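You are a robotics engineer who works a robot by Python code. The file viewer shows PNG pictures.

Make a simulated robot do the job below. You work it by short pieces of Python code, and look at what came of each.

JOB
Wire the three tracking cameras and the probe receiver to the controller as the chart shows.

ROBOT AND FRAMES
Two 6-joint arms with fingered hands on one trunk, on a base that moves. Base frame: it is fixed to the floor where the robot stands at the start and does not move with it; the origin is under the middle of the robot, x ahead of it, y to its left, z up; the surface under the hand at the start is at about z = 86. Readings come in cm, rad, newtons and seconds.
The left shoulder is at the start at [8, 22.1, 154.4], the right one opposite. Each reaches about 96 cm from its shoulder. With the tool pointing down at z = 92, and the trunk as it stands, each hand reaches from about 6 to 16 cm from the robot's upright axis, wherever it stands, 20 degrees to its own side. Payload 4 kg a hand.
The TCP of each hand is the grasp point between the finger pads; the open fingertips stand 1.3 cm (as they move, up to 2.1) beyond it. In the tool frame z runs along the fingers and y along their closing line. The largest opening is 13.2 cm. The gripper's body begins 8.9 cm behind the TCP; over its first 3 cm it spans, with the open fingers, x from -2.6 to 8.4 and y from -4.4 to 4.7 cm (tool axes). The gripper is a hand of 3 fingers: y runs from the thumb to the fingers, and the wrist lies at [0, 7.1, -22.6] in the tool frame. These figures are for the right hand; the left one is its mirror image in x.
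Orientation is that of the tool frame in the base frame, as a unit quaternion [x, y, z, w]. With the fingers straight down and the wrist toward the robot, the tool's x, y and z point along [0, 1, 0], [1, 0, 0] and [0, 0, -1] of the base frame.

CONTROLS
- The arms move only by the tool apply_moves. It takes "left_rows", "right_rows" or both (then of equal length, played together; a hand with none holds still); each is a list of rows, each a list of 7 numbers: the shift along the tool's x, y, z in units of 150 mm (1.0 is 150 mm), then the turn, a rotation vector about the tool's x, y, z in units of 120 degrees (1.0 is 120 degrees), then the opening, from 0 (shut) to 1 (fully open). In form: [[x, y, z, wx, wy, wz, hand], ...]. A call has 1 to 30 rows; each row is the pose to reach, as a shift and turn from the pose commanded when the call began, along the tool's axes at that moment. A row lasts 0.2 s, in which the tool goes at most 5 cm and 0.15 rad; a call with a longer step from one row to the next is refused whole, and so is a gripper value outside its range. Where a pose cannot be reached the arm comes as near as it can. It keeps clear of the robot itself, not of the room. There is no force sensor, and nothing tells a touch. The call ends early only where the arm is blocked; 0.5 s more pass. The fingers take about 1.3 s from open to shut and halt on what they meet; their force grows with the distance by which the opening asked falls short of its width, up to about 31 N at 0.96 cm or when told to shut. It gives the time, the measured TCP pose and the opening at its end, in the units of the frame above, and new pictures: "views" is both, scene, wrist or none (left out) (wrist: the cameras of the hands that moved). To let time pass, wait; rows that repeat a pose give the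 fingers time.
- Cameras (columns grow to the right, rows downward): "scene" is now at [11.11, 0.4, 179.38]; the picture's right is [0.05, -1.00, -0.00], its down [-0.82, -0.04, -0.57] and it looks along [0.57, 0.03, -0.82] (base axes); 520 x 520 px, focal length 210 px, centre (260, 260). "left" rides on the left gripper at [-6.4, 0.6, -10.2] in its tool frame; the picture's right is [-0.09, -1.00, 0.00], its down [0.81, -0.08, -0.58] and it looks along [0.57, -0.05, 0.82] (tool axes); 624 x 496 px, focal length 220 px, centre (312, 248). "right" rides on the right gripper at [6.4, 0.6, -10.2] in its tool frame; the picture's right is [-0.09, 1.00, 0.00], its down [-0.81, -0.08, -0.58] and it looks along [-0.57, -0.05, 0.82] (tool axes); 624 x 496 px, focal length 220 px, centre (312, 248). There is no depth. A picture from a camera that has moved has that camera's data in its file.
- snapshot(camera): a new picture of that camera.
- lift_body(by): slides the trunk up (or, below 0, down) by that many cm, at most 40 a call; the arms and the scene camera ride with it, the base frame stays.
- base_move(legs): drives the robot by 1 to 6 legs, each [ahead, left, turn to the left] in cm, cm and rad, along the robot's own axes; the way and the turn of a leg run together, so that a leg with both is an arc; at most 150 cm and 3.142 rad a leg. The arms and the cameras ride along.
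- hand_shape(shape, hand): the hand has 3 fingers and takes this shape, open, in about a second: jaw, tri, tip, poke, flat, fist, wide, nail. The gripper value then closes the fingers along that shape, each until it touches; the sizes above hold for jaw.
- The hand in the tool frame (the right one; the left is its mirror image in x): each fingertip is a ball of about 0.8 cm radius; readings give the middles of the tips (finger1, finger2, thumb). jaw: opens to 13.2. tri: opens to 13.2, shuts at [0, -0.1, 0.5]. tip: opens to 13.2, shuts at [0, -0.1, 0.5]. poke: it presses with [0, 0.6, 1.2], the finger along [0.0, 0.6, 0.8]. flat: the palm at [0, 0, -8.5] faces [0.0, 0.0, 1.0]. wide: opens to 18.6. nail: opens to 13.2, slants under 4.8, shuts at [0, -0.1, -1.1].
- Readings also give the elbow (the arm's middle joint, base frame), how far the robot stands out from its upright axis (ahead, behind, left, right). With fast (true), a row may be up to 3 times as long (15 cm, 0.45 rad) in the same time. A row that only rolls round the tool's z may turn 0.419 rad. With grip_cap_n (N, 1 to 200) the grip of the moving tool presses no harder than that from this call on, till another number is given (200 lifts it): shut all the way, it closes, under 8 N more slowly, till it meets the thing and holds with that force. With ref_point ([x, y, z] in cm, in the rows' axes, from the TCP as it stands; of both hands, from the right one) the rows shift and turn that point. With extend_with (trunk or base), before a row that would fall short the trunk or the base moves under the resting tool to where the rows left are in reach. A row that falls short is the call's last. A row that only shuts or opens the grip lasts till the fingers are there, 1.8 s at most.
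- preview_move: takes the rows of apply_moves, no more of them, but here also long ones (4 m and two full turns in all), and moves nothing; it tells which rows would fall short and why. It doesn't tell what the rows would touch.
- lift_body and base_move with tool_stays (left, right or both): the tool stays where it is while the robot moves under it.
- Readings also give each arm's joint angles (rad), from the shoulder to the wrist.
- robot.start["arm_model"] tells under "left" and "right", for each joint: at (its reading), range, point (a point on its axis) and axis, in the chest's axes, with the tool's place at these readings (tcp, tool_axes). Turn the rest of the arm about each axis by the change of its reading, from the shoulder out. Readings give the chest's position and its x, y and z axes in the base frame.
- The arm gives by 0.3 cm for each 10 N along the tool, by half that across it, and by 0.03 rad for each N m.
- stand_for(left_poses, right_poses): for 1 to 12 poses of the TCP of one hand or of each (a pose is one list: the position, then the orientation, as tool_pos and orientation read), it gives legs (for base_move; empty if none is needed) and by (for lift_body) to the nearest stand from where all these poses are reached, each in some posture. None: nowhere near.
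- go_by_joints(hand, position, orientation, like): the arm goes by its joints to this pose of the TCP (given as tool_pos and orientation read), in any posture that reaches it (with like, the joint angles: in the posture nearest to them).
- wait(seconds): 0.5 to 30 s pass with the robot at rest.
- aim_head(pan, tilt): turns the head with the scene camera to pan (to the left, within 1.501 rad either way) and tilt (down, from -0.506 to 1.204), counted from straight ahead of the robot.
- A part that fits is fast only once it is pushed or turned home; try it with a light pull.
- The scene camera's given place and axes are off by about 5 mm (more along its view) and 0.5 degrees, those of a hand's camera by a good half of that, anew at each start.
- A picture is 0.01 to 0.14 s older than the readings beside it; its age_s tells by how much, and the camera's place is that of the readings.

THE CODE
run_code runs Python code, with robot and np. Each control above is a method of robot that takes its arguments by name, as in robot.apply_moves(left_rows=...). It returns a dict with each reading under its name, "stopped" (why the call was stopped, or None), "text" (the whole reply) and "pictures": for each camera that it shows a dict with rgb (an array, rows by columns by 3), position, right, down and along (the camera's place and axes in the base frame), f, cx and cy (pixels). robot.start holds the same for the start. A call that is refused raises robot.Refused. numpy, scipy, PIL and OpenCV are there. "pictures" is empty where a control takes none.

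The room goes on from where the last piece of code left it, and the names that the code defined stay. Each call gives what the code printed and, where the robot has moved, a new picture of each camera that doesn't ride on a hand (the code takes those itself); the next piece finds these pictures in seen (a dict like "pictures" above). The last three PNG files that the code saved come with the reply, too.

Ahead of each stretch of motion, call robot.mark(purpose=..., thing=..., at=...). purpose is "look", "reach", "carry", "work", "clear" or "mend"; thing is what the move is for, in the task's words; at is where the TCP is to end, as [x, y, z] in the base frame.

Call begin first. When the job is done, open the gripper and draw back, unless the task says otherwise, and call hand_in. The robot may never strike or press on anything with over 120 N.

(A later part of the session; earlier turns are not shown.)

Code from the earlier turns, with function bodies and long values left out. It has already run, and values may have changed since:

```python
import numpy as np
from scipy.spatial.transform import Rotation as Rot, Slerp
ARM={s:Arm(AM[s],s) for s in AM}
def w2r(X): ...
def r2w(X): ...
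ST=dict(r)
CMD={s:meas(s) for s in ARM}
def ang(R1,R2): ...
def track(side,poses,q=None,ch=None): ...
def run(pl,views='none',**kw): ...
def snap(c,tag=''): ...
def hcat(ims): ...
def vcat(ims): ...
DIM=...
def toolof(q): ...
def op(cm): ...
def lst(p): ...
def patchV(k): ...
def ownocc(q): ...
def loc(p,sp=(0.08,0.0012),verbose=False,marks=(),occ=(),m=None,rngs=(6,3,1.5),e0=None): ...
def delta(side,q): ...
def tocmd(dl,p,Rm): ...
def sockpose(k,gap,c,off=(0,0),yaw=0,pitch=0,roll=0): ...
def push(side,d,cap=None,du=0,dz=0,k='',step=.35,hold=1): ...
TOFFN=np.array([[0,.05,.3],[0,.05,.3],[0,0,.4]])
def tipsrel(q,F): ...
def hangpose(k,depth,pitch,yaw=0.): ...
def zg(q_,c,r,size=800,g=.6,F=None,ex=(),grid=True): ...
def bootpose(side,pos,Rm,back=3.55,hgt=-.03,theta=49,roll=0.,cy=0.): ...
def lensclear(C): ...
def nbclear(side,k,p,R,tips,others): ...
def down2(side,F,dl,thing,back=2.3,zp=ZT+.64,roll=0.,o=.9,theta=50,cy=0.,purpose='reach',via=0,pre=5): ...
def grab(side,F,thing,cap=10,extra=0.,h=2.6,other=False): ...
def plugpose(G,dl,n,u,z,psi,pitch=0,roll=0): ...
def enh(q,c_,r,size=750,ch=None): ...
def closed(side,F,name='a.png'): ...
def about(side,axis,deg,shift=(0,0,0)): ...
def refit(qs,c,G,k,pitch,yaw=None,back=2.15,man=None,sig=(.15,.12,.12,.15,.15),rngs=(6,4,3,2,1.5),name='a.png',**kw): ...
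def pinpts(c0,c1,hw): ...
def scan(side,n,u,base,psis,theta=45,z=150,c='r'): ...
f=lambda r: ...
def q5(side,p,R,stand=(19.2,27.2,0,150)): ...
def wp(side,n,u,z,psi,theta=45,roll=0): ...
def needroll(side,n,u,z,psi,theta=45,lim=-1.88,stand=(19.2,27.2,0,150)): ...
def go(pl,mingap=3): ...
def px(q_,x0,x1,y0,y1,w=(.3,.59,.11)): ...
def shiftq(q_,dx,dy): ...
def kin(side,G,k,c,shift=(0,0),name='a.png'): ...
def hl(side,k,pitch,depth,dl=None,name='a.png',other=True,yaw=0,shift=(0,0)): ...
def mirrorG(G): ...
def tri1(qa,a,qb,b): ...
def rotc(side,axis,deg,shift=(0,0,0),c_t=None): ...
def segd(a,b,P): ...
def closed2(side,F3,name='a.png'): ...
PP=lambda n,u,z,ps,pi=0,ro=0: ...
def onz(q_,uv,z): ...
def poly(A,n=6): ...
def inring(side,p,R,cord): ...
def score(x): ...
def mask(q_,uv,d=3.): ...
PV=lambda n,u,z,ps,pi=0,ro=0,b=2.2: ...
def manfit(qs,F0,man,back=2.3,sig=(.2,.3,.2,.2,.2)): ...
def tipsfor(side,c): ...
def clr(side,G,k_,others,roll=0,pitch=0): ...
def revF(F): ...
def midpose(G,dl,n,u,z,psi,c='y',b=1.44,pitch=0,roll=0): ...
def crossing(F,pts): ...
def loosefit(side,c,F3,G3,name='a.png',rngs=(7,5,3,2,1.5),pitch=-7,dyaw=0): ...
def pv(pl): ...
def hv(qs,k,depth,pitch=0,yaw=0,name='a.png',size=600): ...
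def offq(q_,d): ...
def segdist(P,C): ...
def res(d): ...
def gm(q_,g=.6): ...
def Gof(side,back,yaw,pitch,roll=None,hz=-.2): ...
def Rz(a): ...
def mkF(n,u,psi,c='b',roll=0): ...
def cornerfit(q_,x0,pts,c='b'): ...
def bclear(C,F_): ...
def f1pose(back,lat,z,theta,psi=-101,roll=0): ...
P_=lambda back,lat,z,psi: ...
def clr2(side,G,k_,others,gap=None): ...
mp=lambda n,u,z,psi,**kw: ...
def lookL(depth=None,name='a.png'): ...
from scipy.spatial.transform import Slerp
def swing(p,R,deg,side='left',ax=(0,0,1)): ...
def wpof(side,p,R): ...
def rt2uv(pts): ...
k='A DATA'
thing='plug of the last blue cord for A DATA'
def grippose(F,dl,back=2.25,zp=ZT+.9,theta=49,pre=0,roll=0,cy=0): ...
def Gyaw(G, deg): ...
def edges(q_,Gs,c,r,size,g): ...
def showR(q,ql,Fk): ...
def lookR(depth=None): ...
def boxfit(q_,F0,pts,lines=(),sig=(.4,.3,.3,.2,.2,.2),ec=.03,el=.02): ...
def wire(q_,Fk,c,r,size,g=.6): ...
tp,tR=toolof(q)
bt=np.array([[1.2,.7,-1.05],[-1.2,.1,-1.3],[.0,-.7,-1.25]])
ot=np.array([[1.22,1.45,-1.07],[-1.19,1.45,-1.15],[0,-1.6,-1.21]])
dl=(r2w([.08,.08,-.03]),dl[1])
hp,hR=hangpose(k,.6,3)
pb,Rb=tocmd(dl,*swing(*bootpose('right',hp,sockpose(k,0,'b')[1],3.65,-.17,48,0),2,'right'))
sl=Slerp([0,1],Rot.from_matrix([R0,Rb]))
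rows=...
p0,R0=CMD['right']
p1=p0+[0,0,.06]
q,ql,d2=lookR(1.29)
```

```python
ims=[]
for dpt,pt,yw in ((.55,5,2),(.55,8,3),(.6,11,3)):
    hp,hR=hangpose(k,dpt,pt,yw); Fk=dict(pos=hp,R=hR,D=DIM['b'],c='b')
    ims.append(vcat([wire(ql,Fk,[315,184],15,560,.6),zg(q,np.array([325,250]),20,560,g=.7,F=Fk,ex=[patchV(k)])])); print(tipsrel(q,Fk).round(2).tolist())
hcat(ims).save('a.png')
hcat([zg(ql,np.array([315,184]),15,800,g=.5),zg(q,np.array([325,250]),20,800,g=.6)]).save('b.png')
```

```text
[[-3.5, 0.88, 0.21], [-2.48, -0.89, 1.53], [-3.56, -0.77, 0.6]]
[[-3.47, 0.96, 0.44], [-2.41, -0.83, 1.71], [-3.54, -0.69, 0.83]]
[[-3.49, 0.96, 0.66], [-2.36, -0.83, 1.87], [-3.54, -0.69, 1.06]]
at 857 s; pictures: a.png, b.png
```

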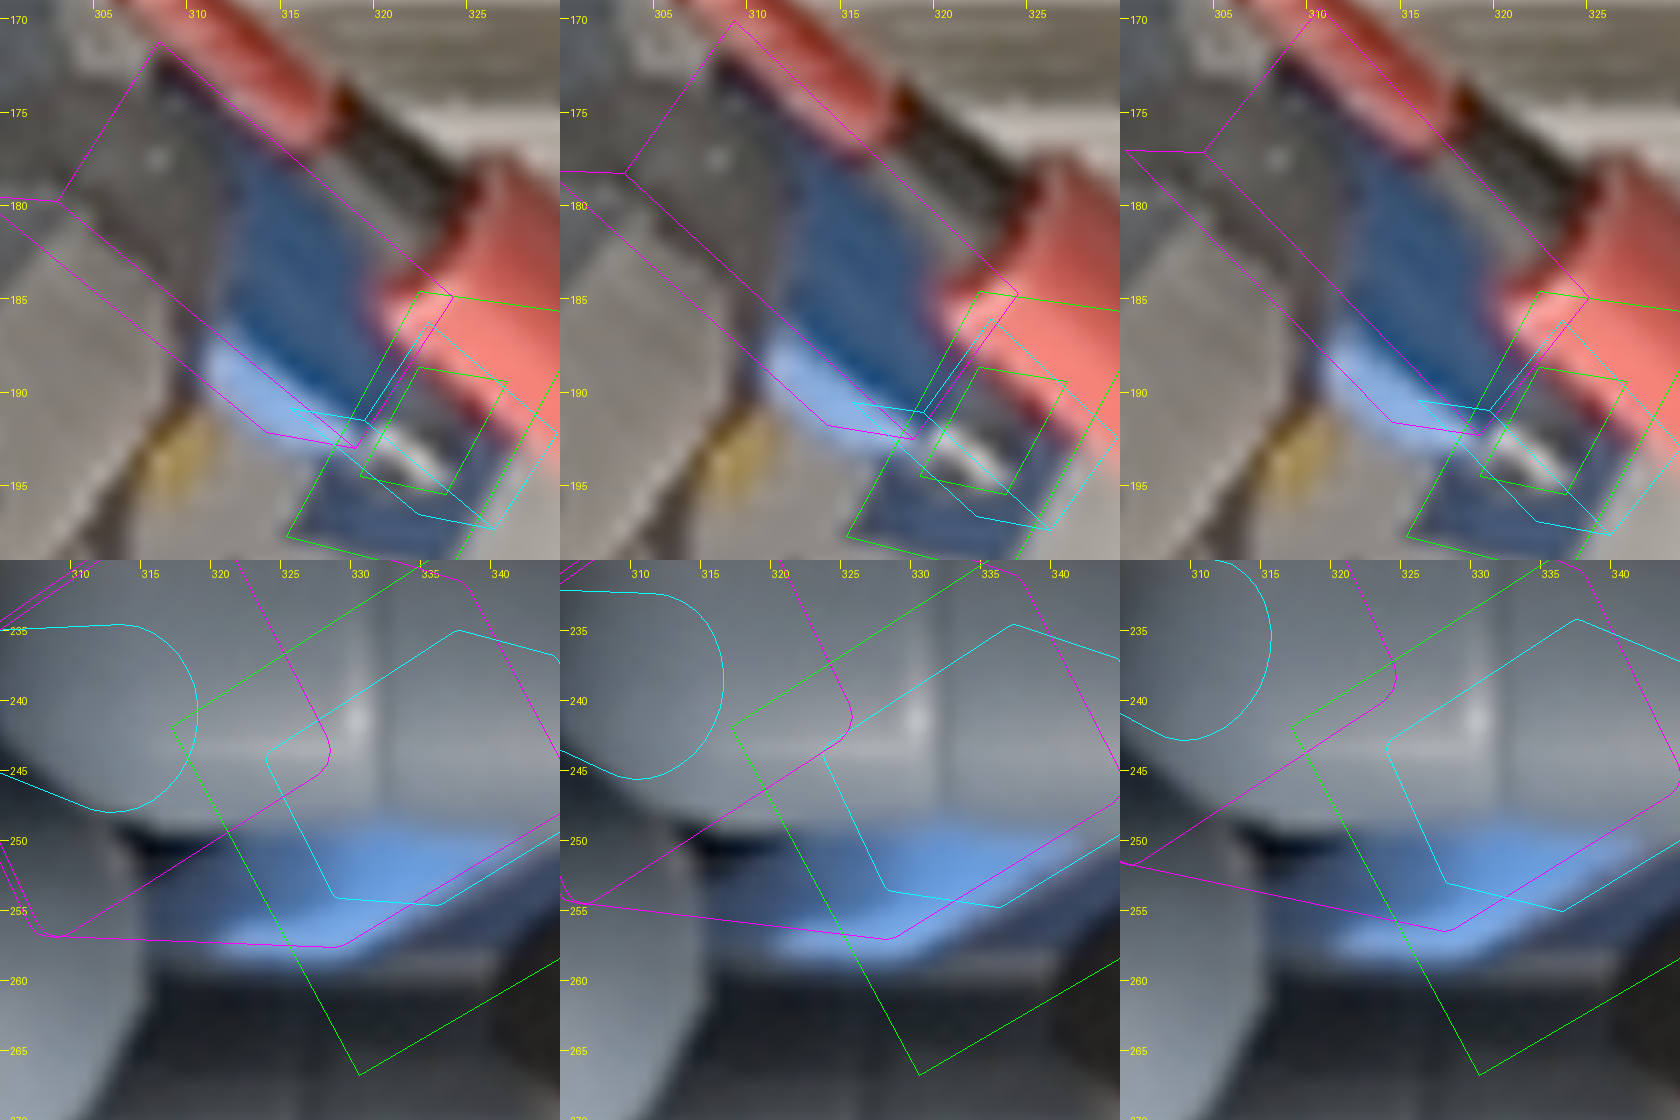

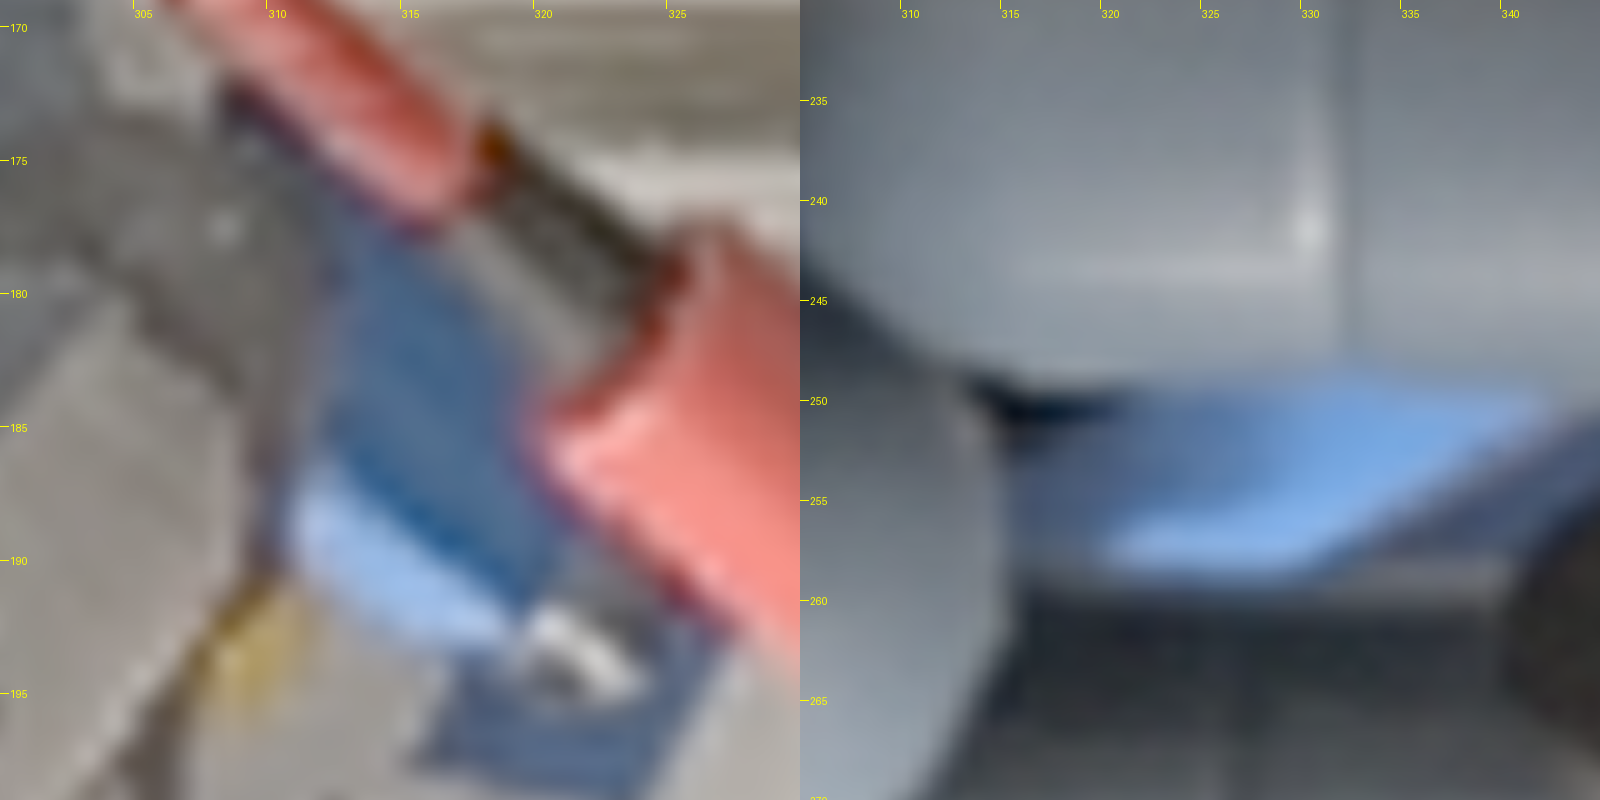

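```python
pc,R0=CMD['right']; pA=pc+r2w([-.72,.03,-.05]); pB=pc+r2w([-1.02,.08,-.44])
robot.mark(purpose='mend',thing=thing+': grip lower on its boot',at=lst(pB))
run({'right':[(pA,R0,0.),(pA,R0,op(1.1)),(pB,R0,op(1.1))]})
q,ql,d2=lookR(.55)
ims=[]
for dpt,pt,yw in ((.55,2,2),(.55,5,2)):
    hp,hR=hangpose(k,dpt,pt,yw); Fk=dict(pos=hp,R=hR,D=DIM['b'],c='b')
    ims.append(vcat([wire(ql,Fk,[315,184],15,700,.6),zg(q,np.array([320,246]),22,700,g=.7,F=Fk,ex=[patchV(k)])])); print(tipsrel(q,Fk).round(2).tolist())
hcat(ims).save('b.png')
```

```text
right t 859.0 rig [ 83.08  52.98 102.29] err [0.2  0.01 0.14] rot [-0.27 -0.38 -0.14] open 1.16
tip-socket [-0.68 -0.43 -0.61] ypr [-10.3  -1.3   1.6] true-cmd [0.2  0.02 0.15] lag [ 0.12 -0.06  0.18] [[1.23, 1.44, -1.11], [-1.31, 1.43, -1.07], [0.04, -1.45, -1.04]]
tips rel [[-3.31, 1.61, -0.08], [-1.9, 0.18, 1.48], [-3.65, -1.5, -0.64]]
[[-3.25, 1.75, 0.06], [-1.84, 0.28, 1.58], [-3.72, -1.34, -0.48]]
[[-3.24, 1.75, 0.28], [-1.75, 0.28, 1.72], [-3.74, -1.34, -0.24]]
at 859 s; pictures: scene, a.png, b.png
```

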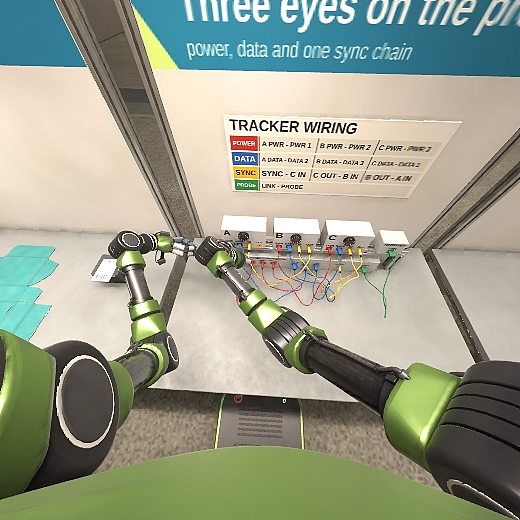

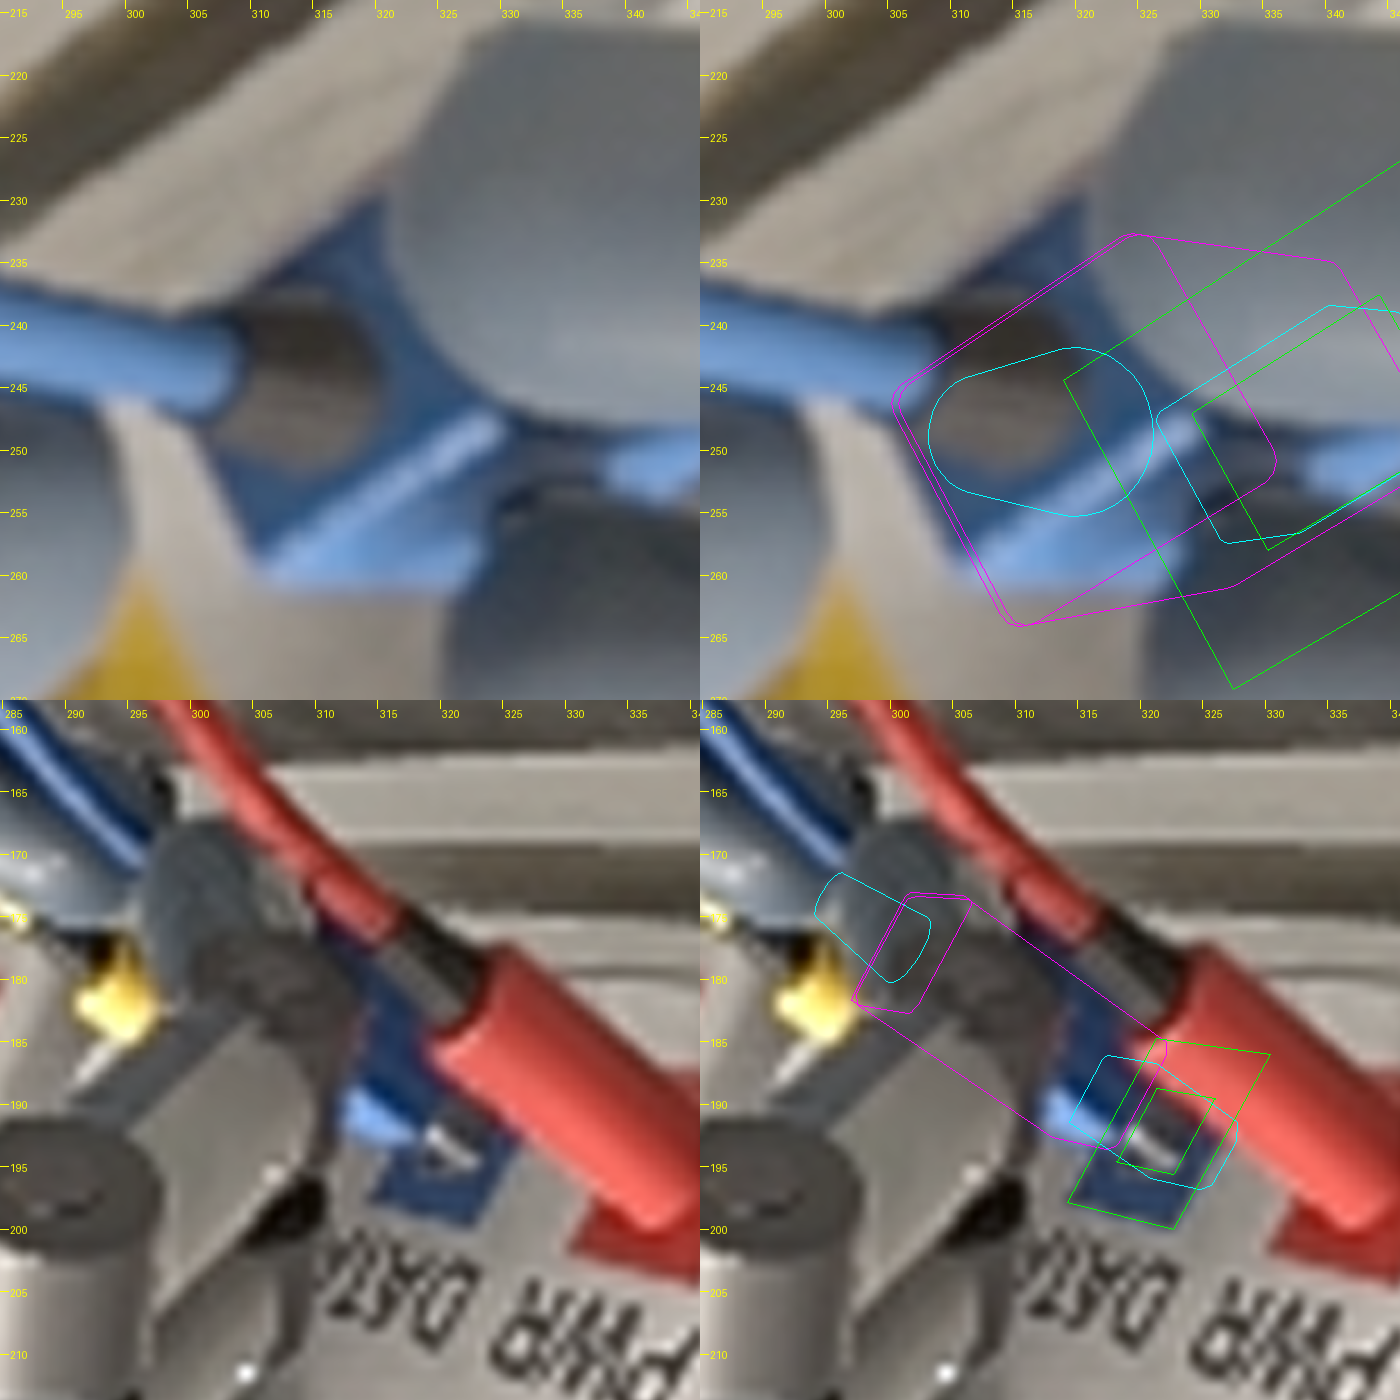

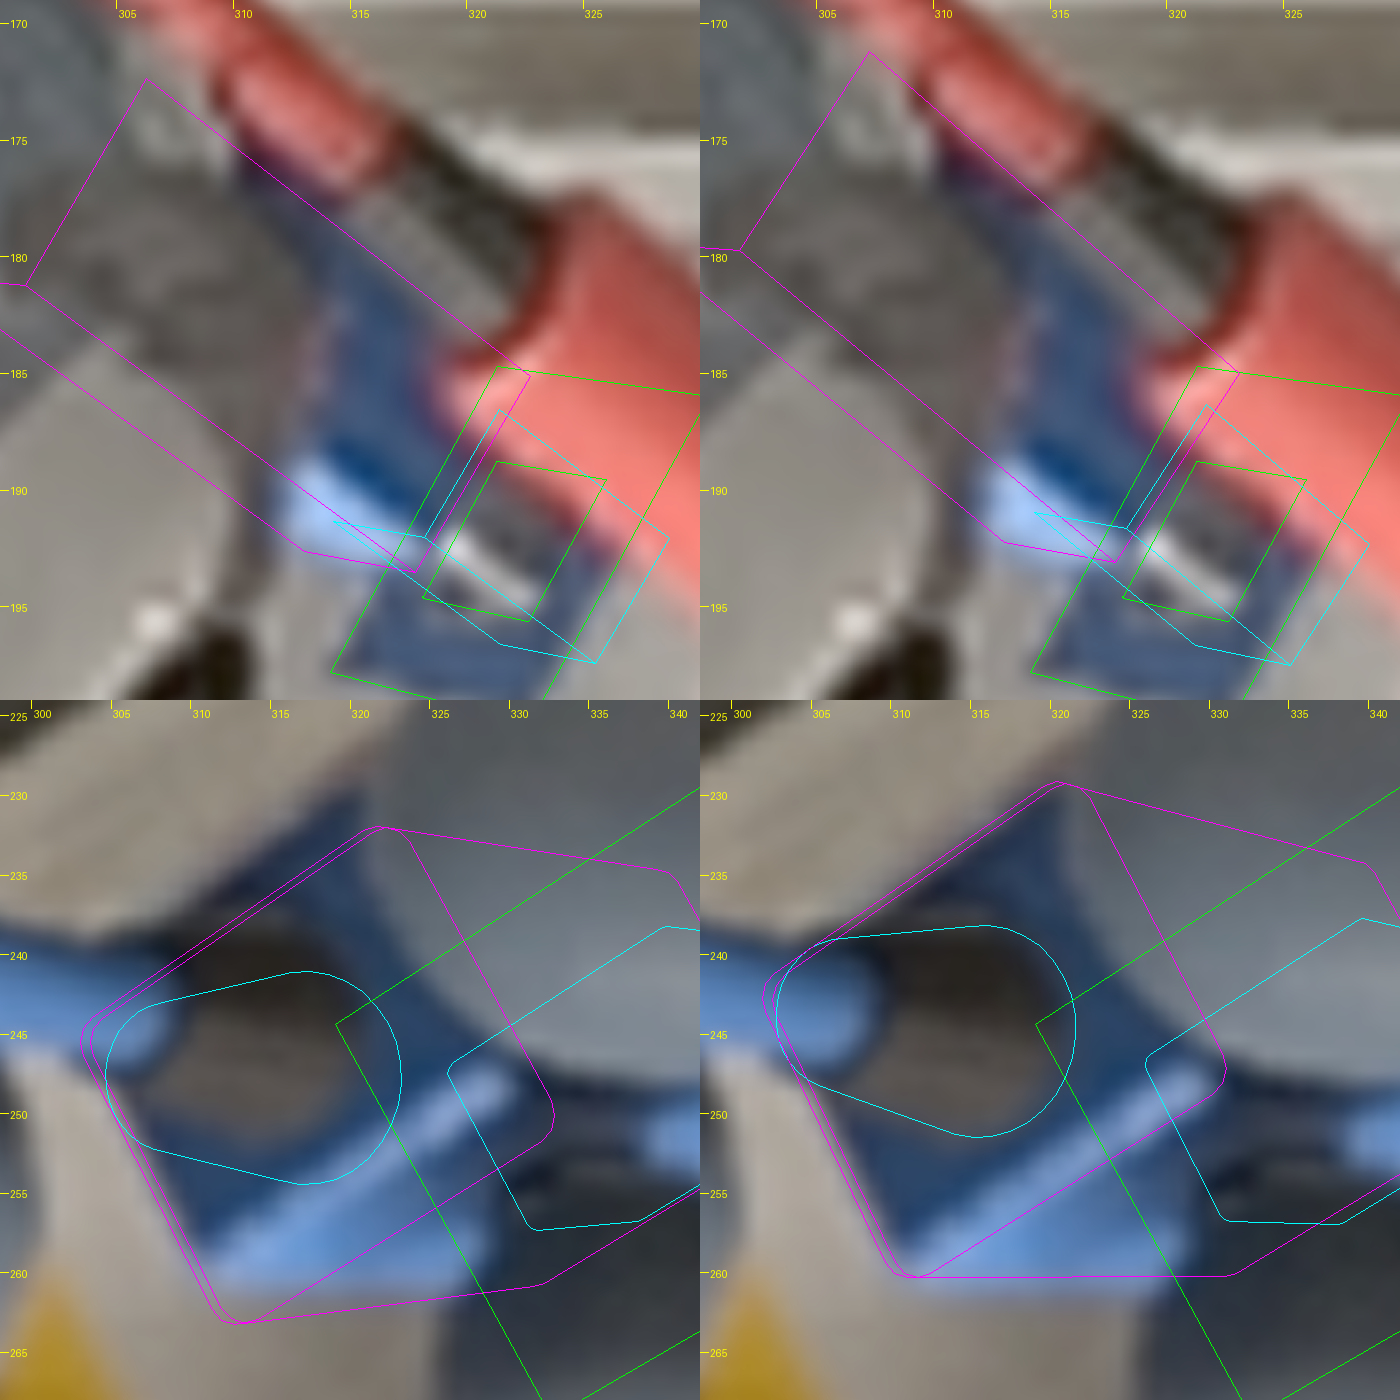

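```python
pc,R0=CMD['right']; pA=pc+r2w([-.08,-.13,-.22]); pB=pA+r2w([0,.15,.45])
robot.mark(purpose='work',thing='plug in A DATA: level it',at=lst(pB))
run({'right':[(pA,R0,op(1.1)),(pA,R0,0.)]},grip_cap_n=10); print(ST['right_fingertips'])
run({'right':[((pA+pB)/2,R0,0.),(pB,R0,0.)]})
def tilts(cands,name='a.png'):
    q=loc(snap('right'),sp=(.15,.002)); ql=loc(snap('left'),sp=(.15,.002),occ=ownocc(q)); print('true-cmd',w2r(delta('right',q)[0]).round(2),ST['right_fingertips'])
    ims=[vcat([zg(ql,np.array([316,185]),15,520,g=.5),zg(q,np.array([323,248]),22,520,g=.6)])]
    for dpt,pt,yw in cands:
        hp,hR=hangpose(k,dpt,pt,yw); Fk=dict(pos=hp,R=hR,D=DIM['b'],c='b')
        ims.append(vcat([wire(ql,Fk,[316,185],15,520,.6),zg(q,np.array([323,248]),22,520,g=.7,F=Fk,ex=[patchV(k)])])); print((dpt,pt,yw),tipsrel(q,Fk).round(2).tolist())
    hcat(ims).save(name); return q,ql
q,ql=tilts([(.55,0,0),(.55,3,0)])
```

```text
right t 860.4 rig [ 82.99  53.05 102.26] err [0.19 0.21 0.33] rot [-0.08 -0.51 -0.05] open 0.08
[[1.22, 0.48, -0.98], [-1.18, 1.01, -0.96], [-0.01, -1.13, -1.22]]
right t 861.5 rig [ 82.93  52.91 102.35] err [ 0.13 -0.08 -0.03] rot [-0.21 -0.11 -0.17] open 0.01
true-cmd [ 0.07 -0.1  -0.03] [[1.19, 0.43, -1.08], [-1.22, 0.6, -1.22], [0.01, -0.95, -1.28]]
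(0.55, 0, 0) [[-3.86, 0.65, -0.43], [-2.58, -0.55, 1.24], [-3.83, -1.2, -0.21]]
(0.55, 3, 0) [[-3.88, 0.65, -0.19], [-2.51, -0.55, 1.41], [-3.84, -1.2, 0.04]]
at 862 s; pictures: scene, a.png
```

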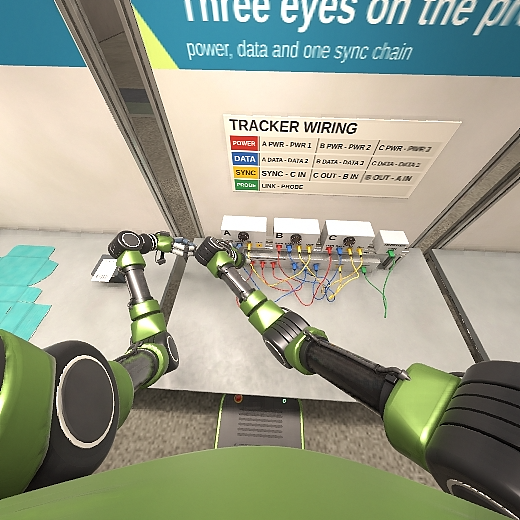

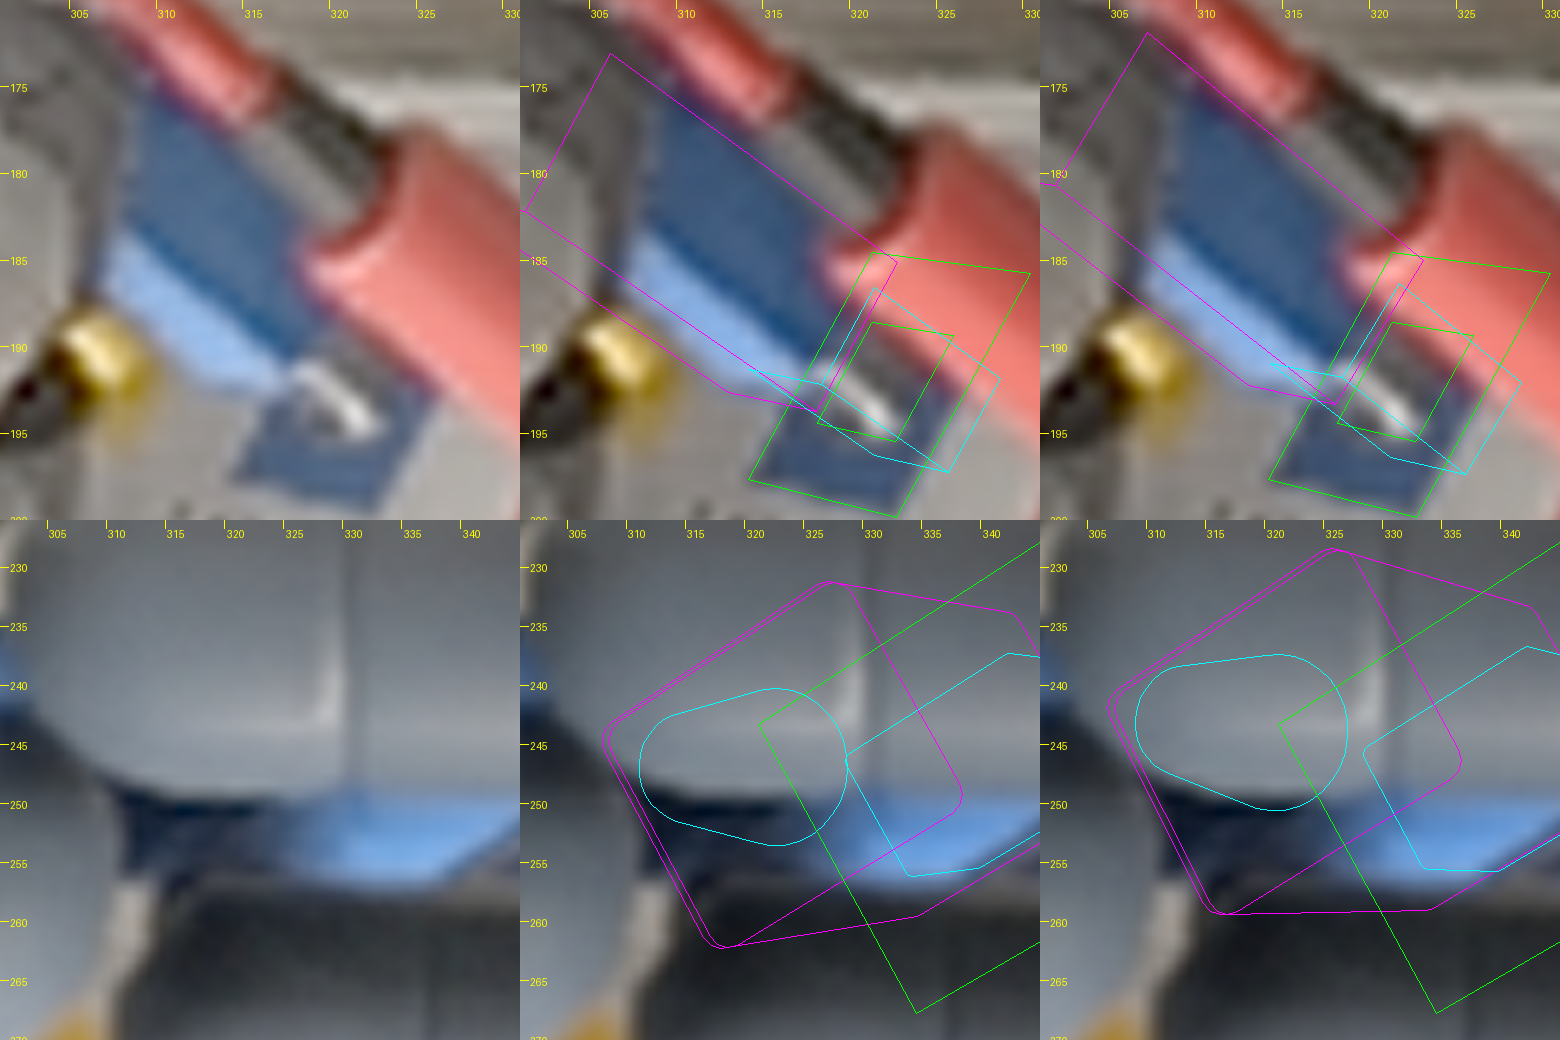

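```python
pc,R0=CMD['right']; pB=pc+r2w([.15,.22,.42])
robot.mark(purpose='work',thing='plug in A DATA: level it',at=lst(pB))
run({'right':[((pc+pB)/2,R0,0.),(pB,R0,0.)]})
q,ql=tilts([(.55,0,0),(.55,3,0)])
```

```text
right t 862.3 rig [ 82.92  53.17 102.65] err [-0.03 -0.05 -0.15] rot [-0.3   0.01 -0.21] open 0.01
true-cmd [-0.03 -0.09 -0.09] [[1.2, 0.31, -1.1], [-1.22, 0.6, -1.22], [0.01, -0.95, -1.28]]
(0.55, 0, 0) [[-3.88, 0.78, -0.12], [-2.53, -0.32, 1.6], [-3.79, -0.97, 0.15]]
(0.55, 3, 0) [[-3.88, 0.78, 0.13], [-2.44, -0.32, 1.77], [-3.77, -0.97, 0.39]]
at 862 s; pictures: scene, a.png
```

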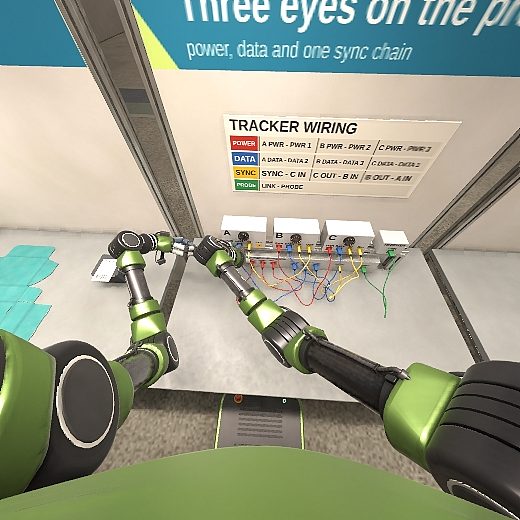

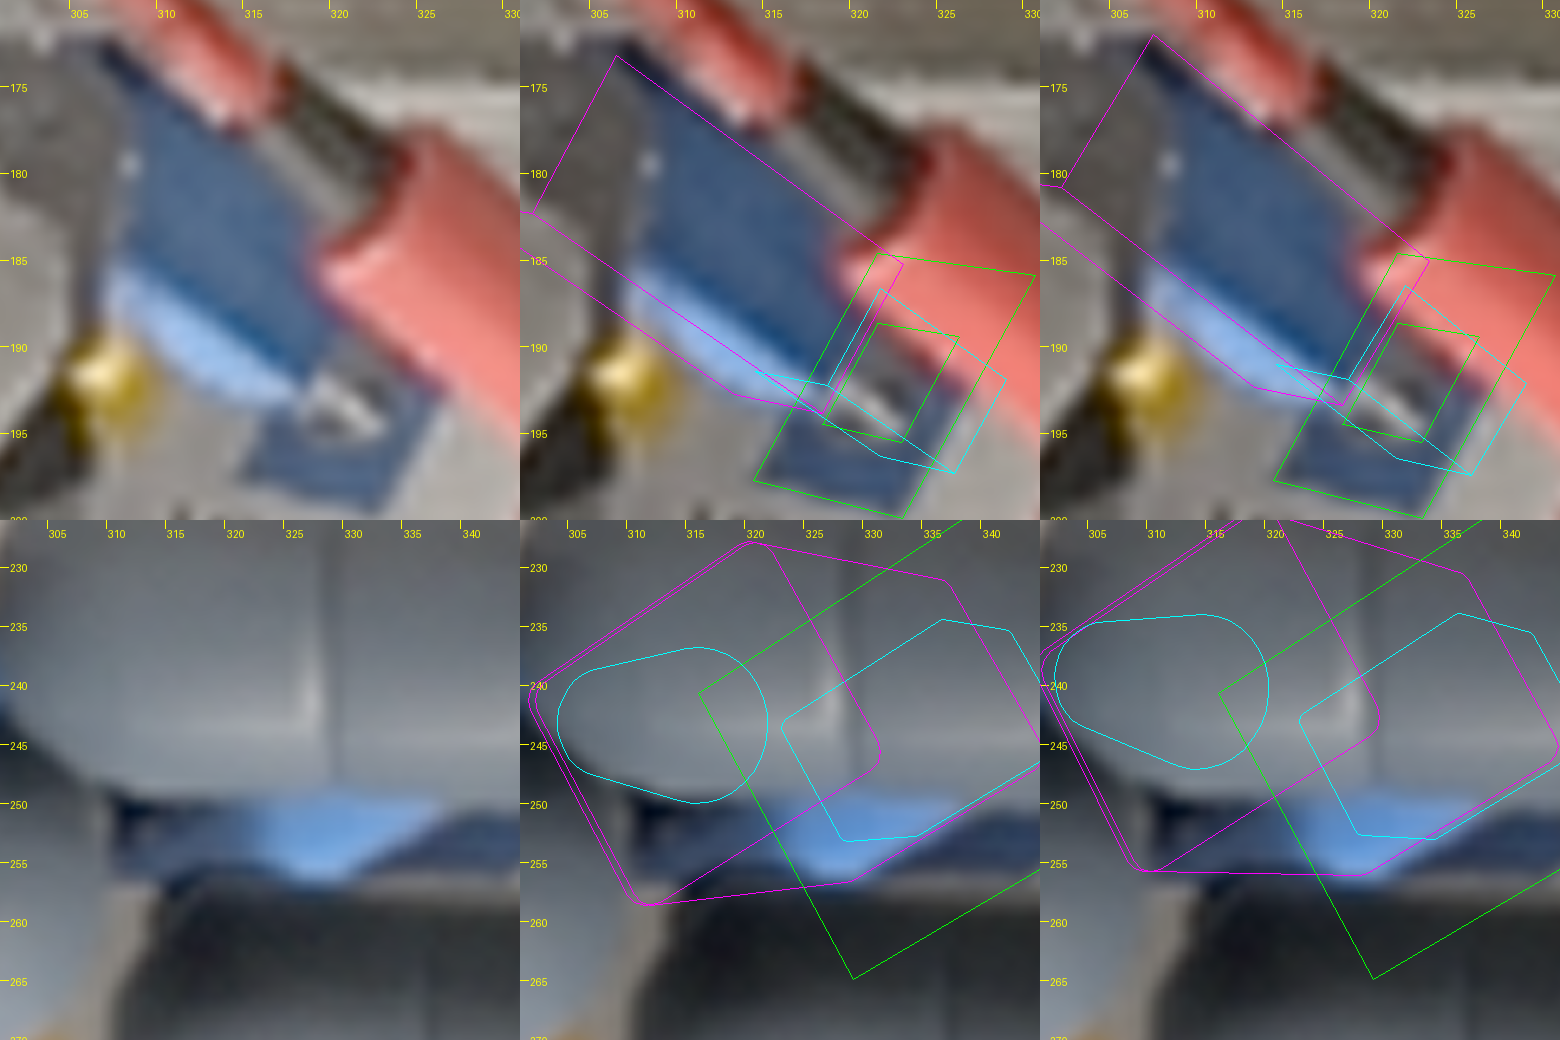

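```python
push('right',.7,cap=12,du=.03,dz=.1,k=k,step=.24)
q,ql=tilts([(.75,0,0),(1.0,0,0)])
```

```text
right t 863.4 rig [ 83.34  53.22 102.94] err [-0.31 -0.02  0.04] rot [-0.28  0.1   0.07] open 0.03
true-cmd [-0.38  0.01 -0.04] [[1.17, 0.24, -1.27], [-1.22, 0.6, -1.22], [-0.03, -1.06, -1.43]]
(0.75, 0, 0) [[-3.86, 0.84, 0.15], [-2.37, -0.19, 1.75], [-3.76, -0.95, 0.4]]
(1.0, 0, 0) [[-4.11, 0.84, 0.15], [-2.62, -0.19, 1.75], [-4.01, -0.95, 0.4]]
at 863 s; pictures: scene, a.png
```

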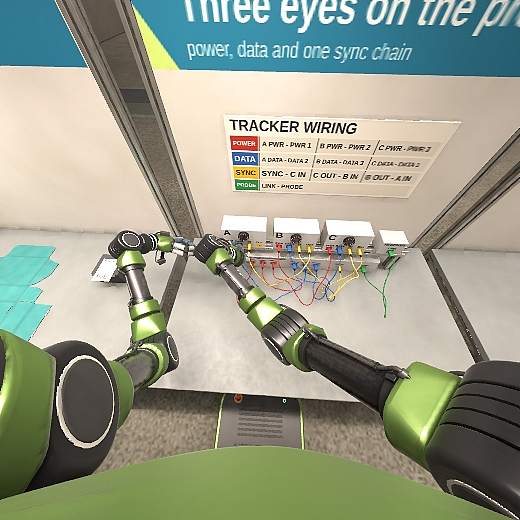

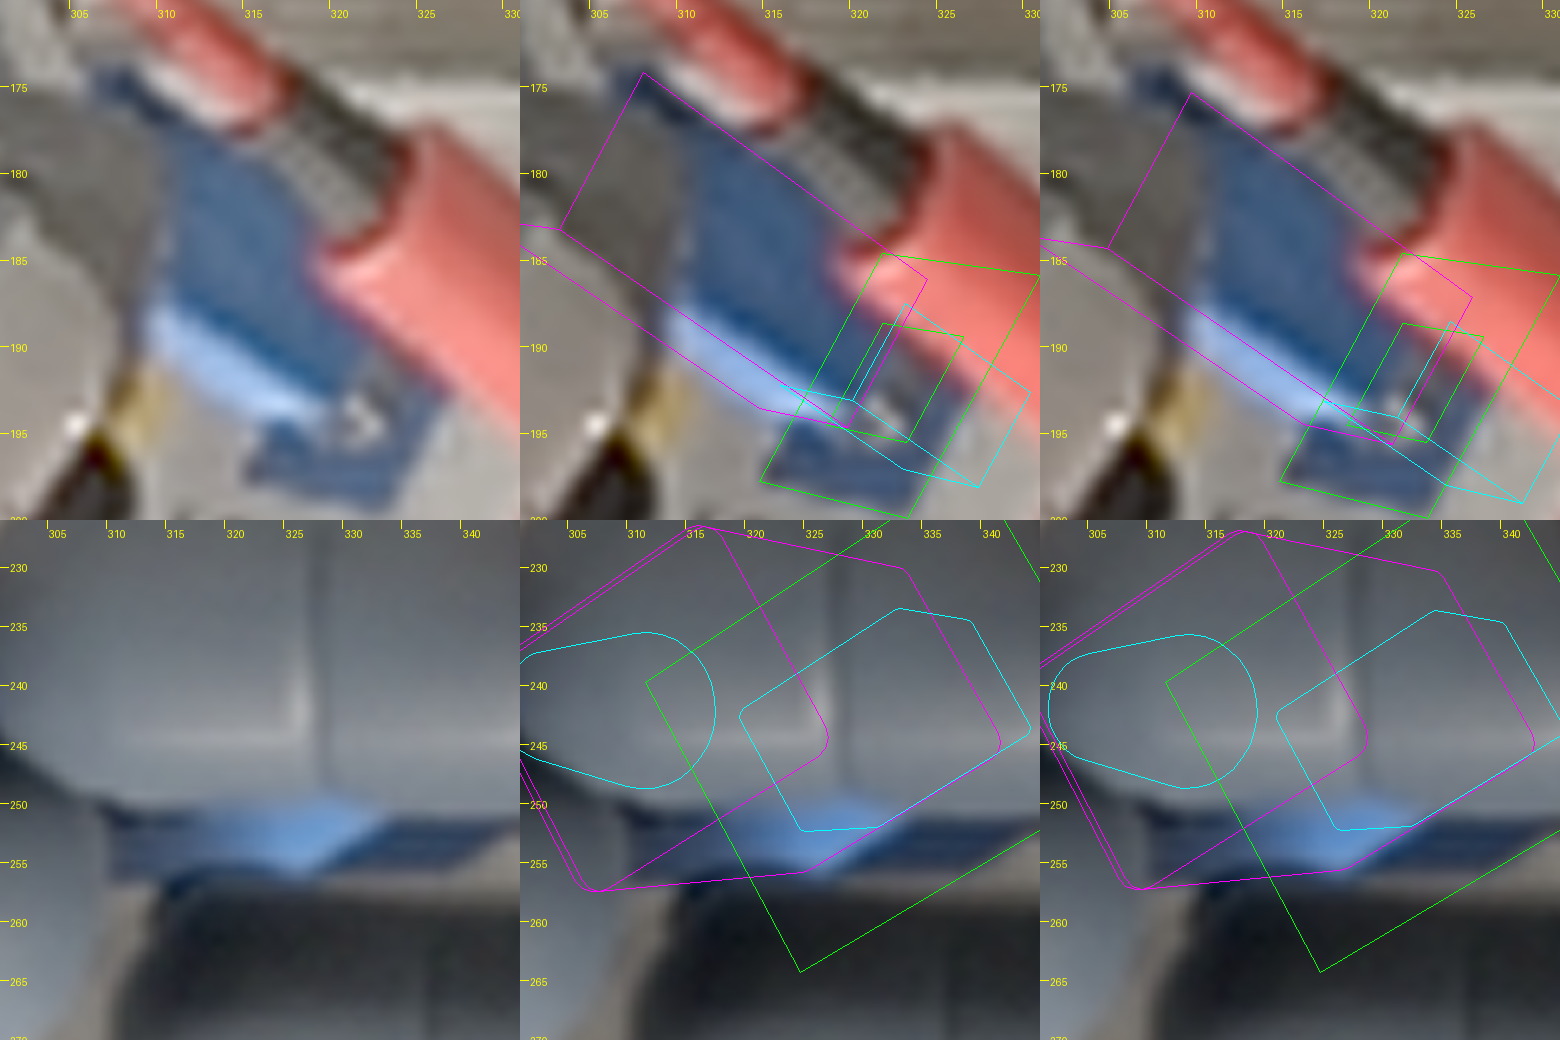

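```python
push('right',.6,cap=12,du=0,dz=-.06,k=k,step=.2)
q,ql=tilts([(1.05,0,0),(1.29,0,0)])
```

```text
right t 864.5 rig [ 83.77  53.4  102.85] err [-0.48  0.16  0.01] rot [-0.28  0.1   0.07] open 0.06
true-cmd [-0.43  0.06  0.03] [[1.26, 0.26, -1.15], [-1.22, 0.6, -1.22], [-0.03, -1.06, -1.43]]
(1.05, 0, 0) [[-3.56, 0.95, 0.03], [-2.12, -0.14, 1.76], [-3.51, -0.9, 0.41]]
(1.29, 0, 0) [[-3.8, 0.95, 0.03], [-2.36, -0.14, 1.76], [-3.75, -0.9, 0.41]]
at 864 s; pictures: scene, a.png
```

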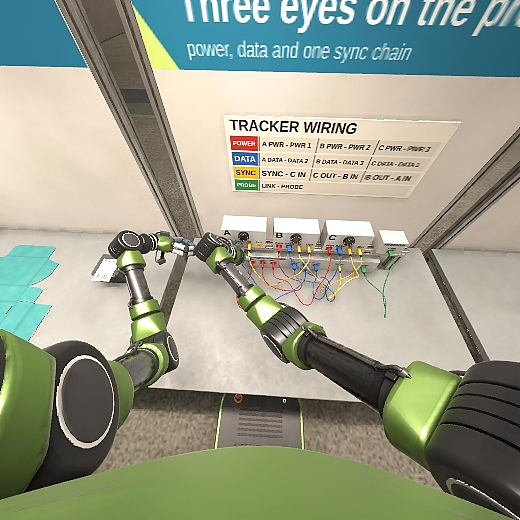

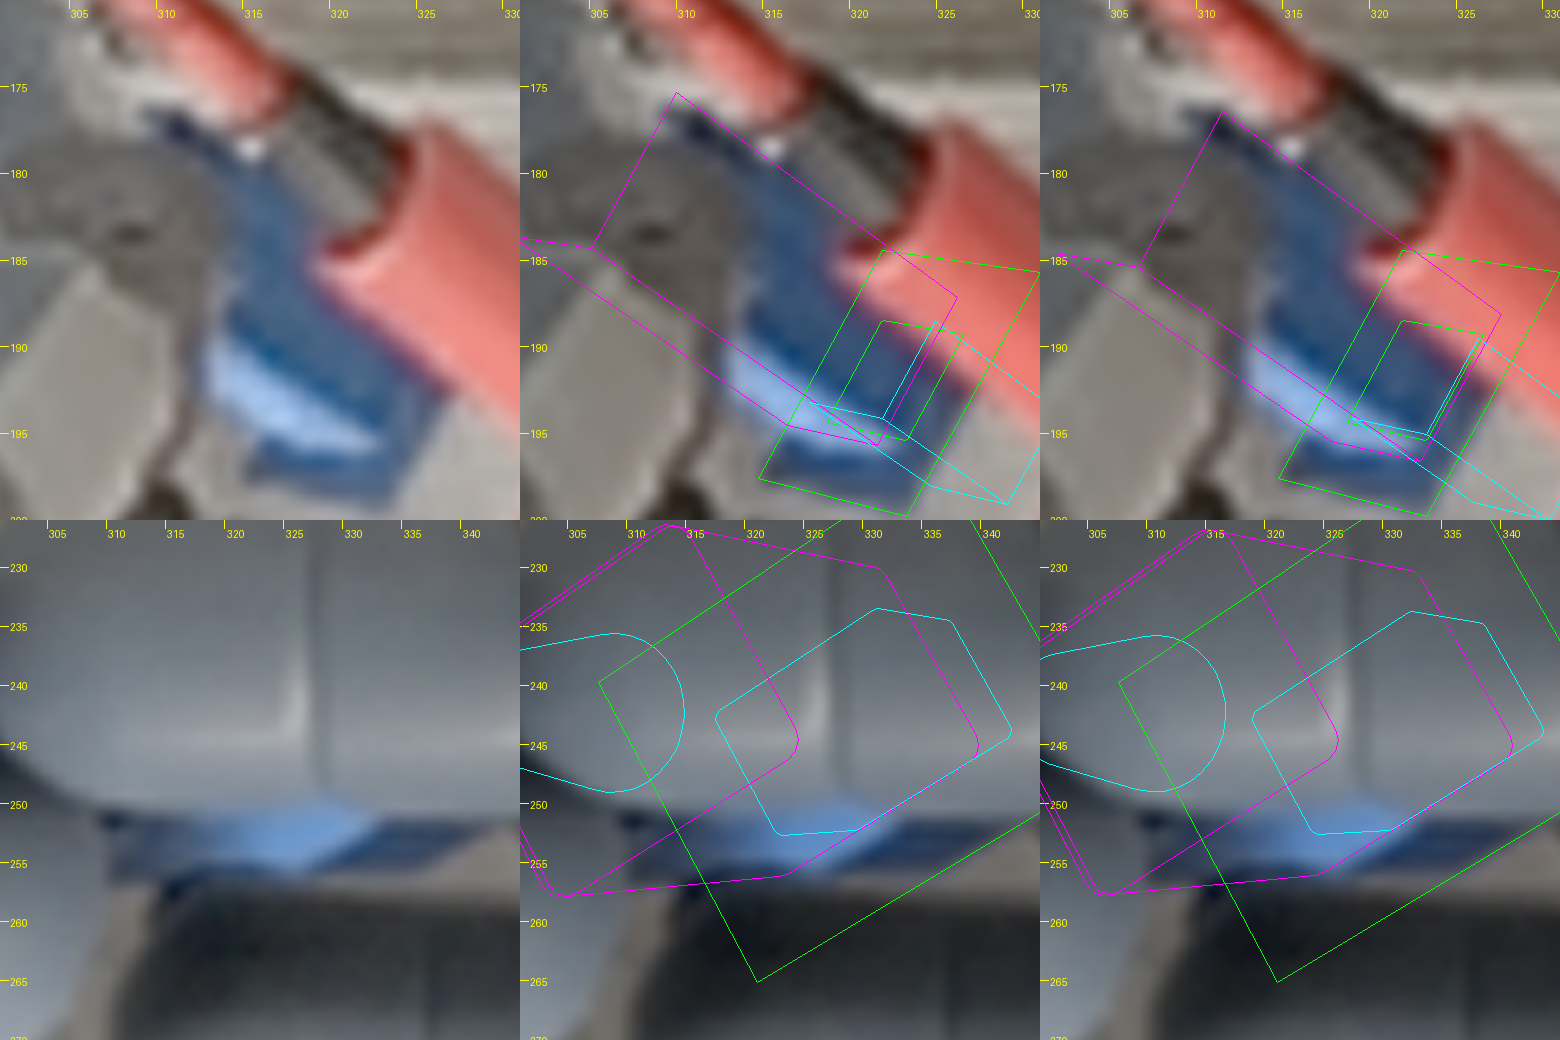

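```python
push('right',.25,cap=12,du=-.03,dz=-.03,k=k)
q,ql=tilts([(1.15,0,0),(1.29,0,0)],'a.png')
push('right',-1.15,cap=9,du=.05,k=k)
q,ql=tilts([(1.15,0,0),(1.29,0,0)],'b.png')
```

```text
right t 865.5 rig [ 84.    53.38 102.74] err [-0.5   0.17 -0.07] rot [-0.38  0.12  0.03] open 0.12
true-cmd [-0.55  0.08 -0.02] [[1.26, 0.26, -1.15], [-1.14, 0.51, -1.23], [-0.03, -1.06, -1.43]]
(1.15, 0, 0) [[-3.53, 0.94, -0.05], [-2.17, -0.18, 1.6], [-3.48, -0.91, 0.33]]
(1.29, 0, 0) [[-3.67, 0.94, -0.05], [-2.31, -0.18, 1.6], [-3.62, -0.91, 0.33]]
right t 866.6 rig [ 83.61  53.34 102.9 ] err [0.26 0.08 0.09] rot [-0.13 -0.04 -0.03] open 0.01
true-cmd [ 0.31 -0.02  0.  ] [[1.24, 0.33, -1.06], [-1.15, 0.54, -1.18], [-0.04, -0.92, -1.27]]
(1.15, 0, 0) [[-3.72, 0.94, -0.05], [-2.43, -0.21, 1.61], [-3.6, -0.85, 0.3]]
(1.29, 0, 0) [[-3.86, 0.94, -0.05], [-2.57, -0.21, 1.61], [-3.74, -0.85, 0.3]]
at 867 s; pictures: scene, a.png, b.png
```

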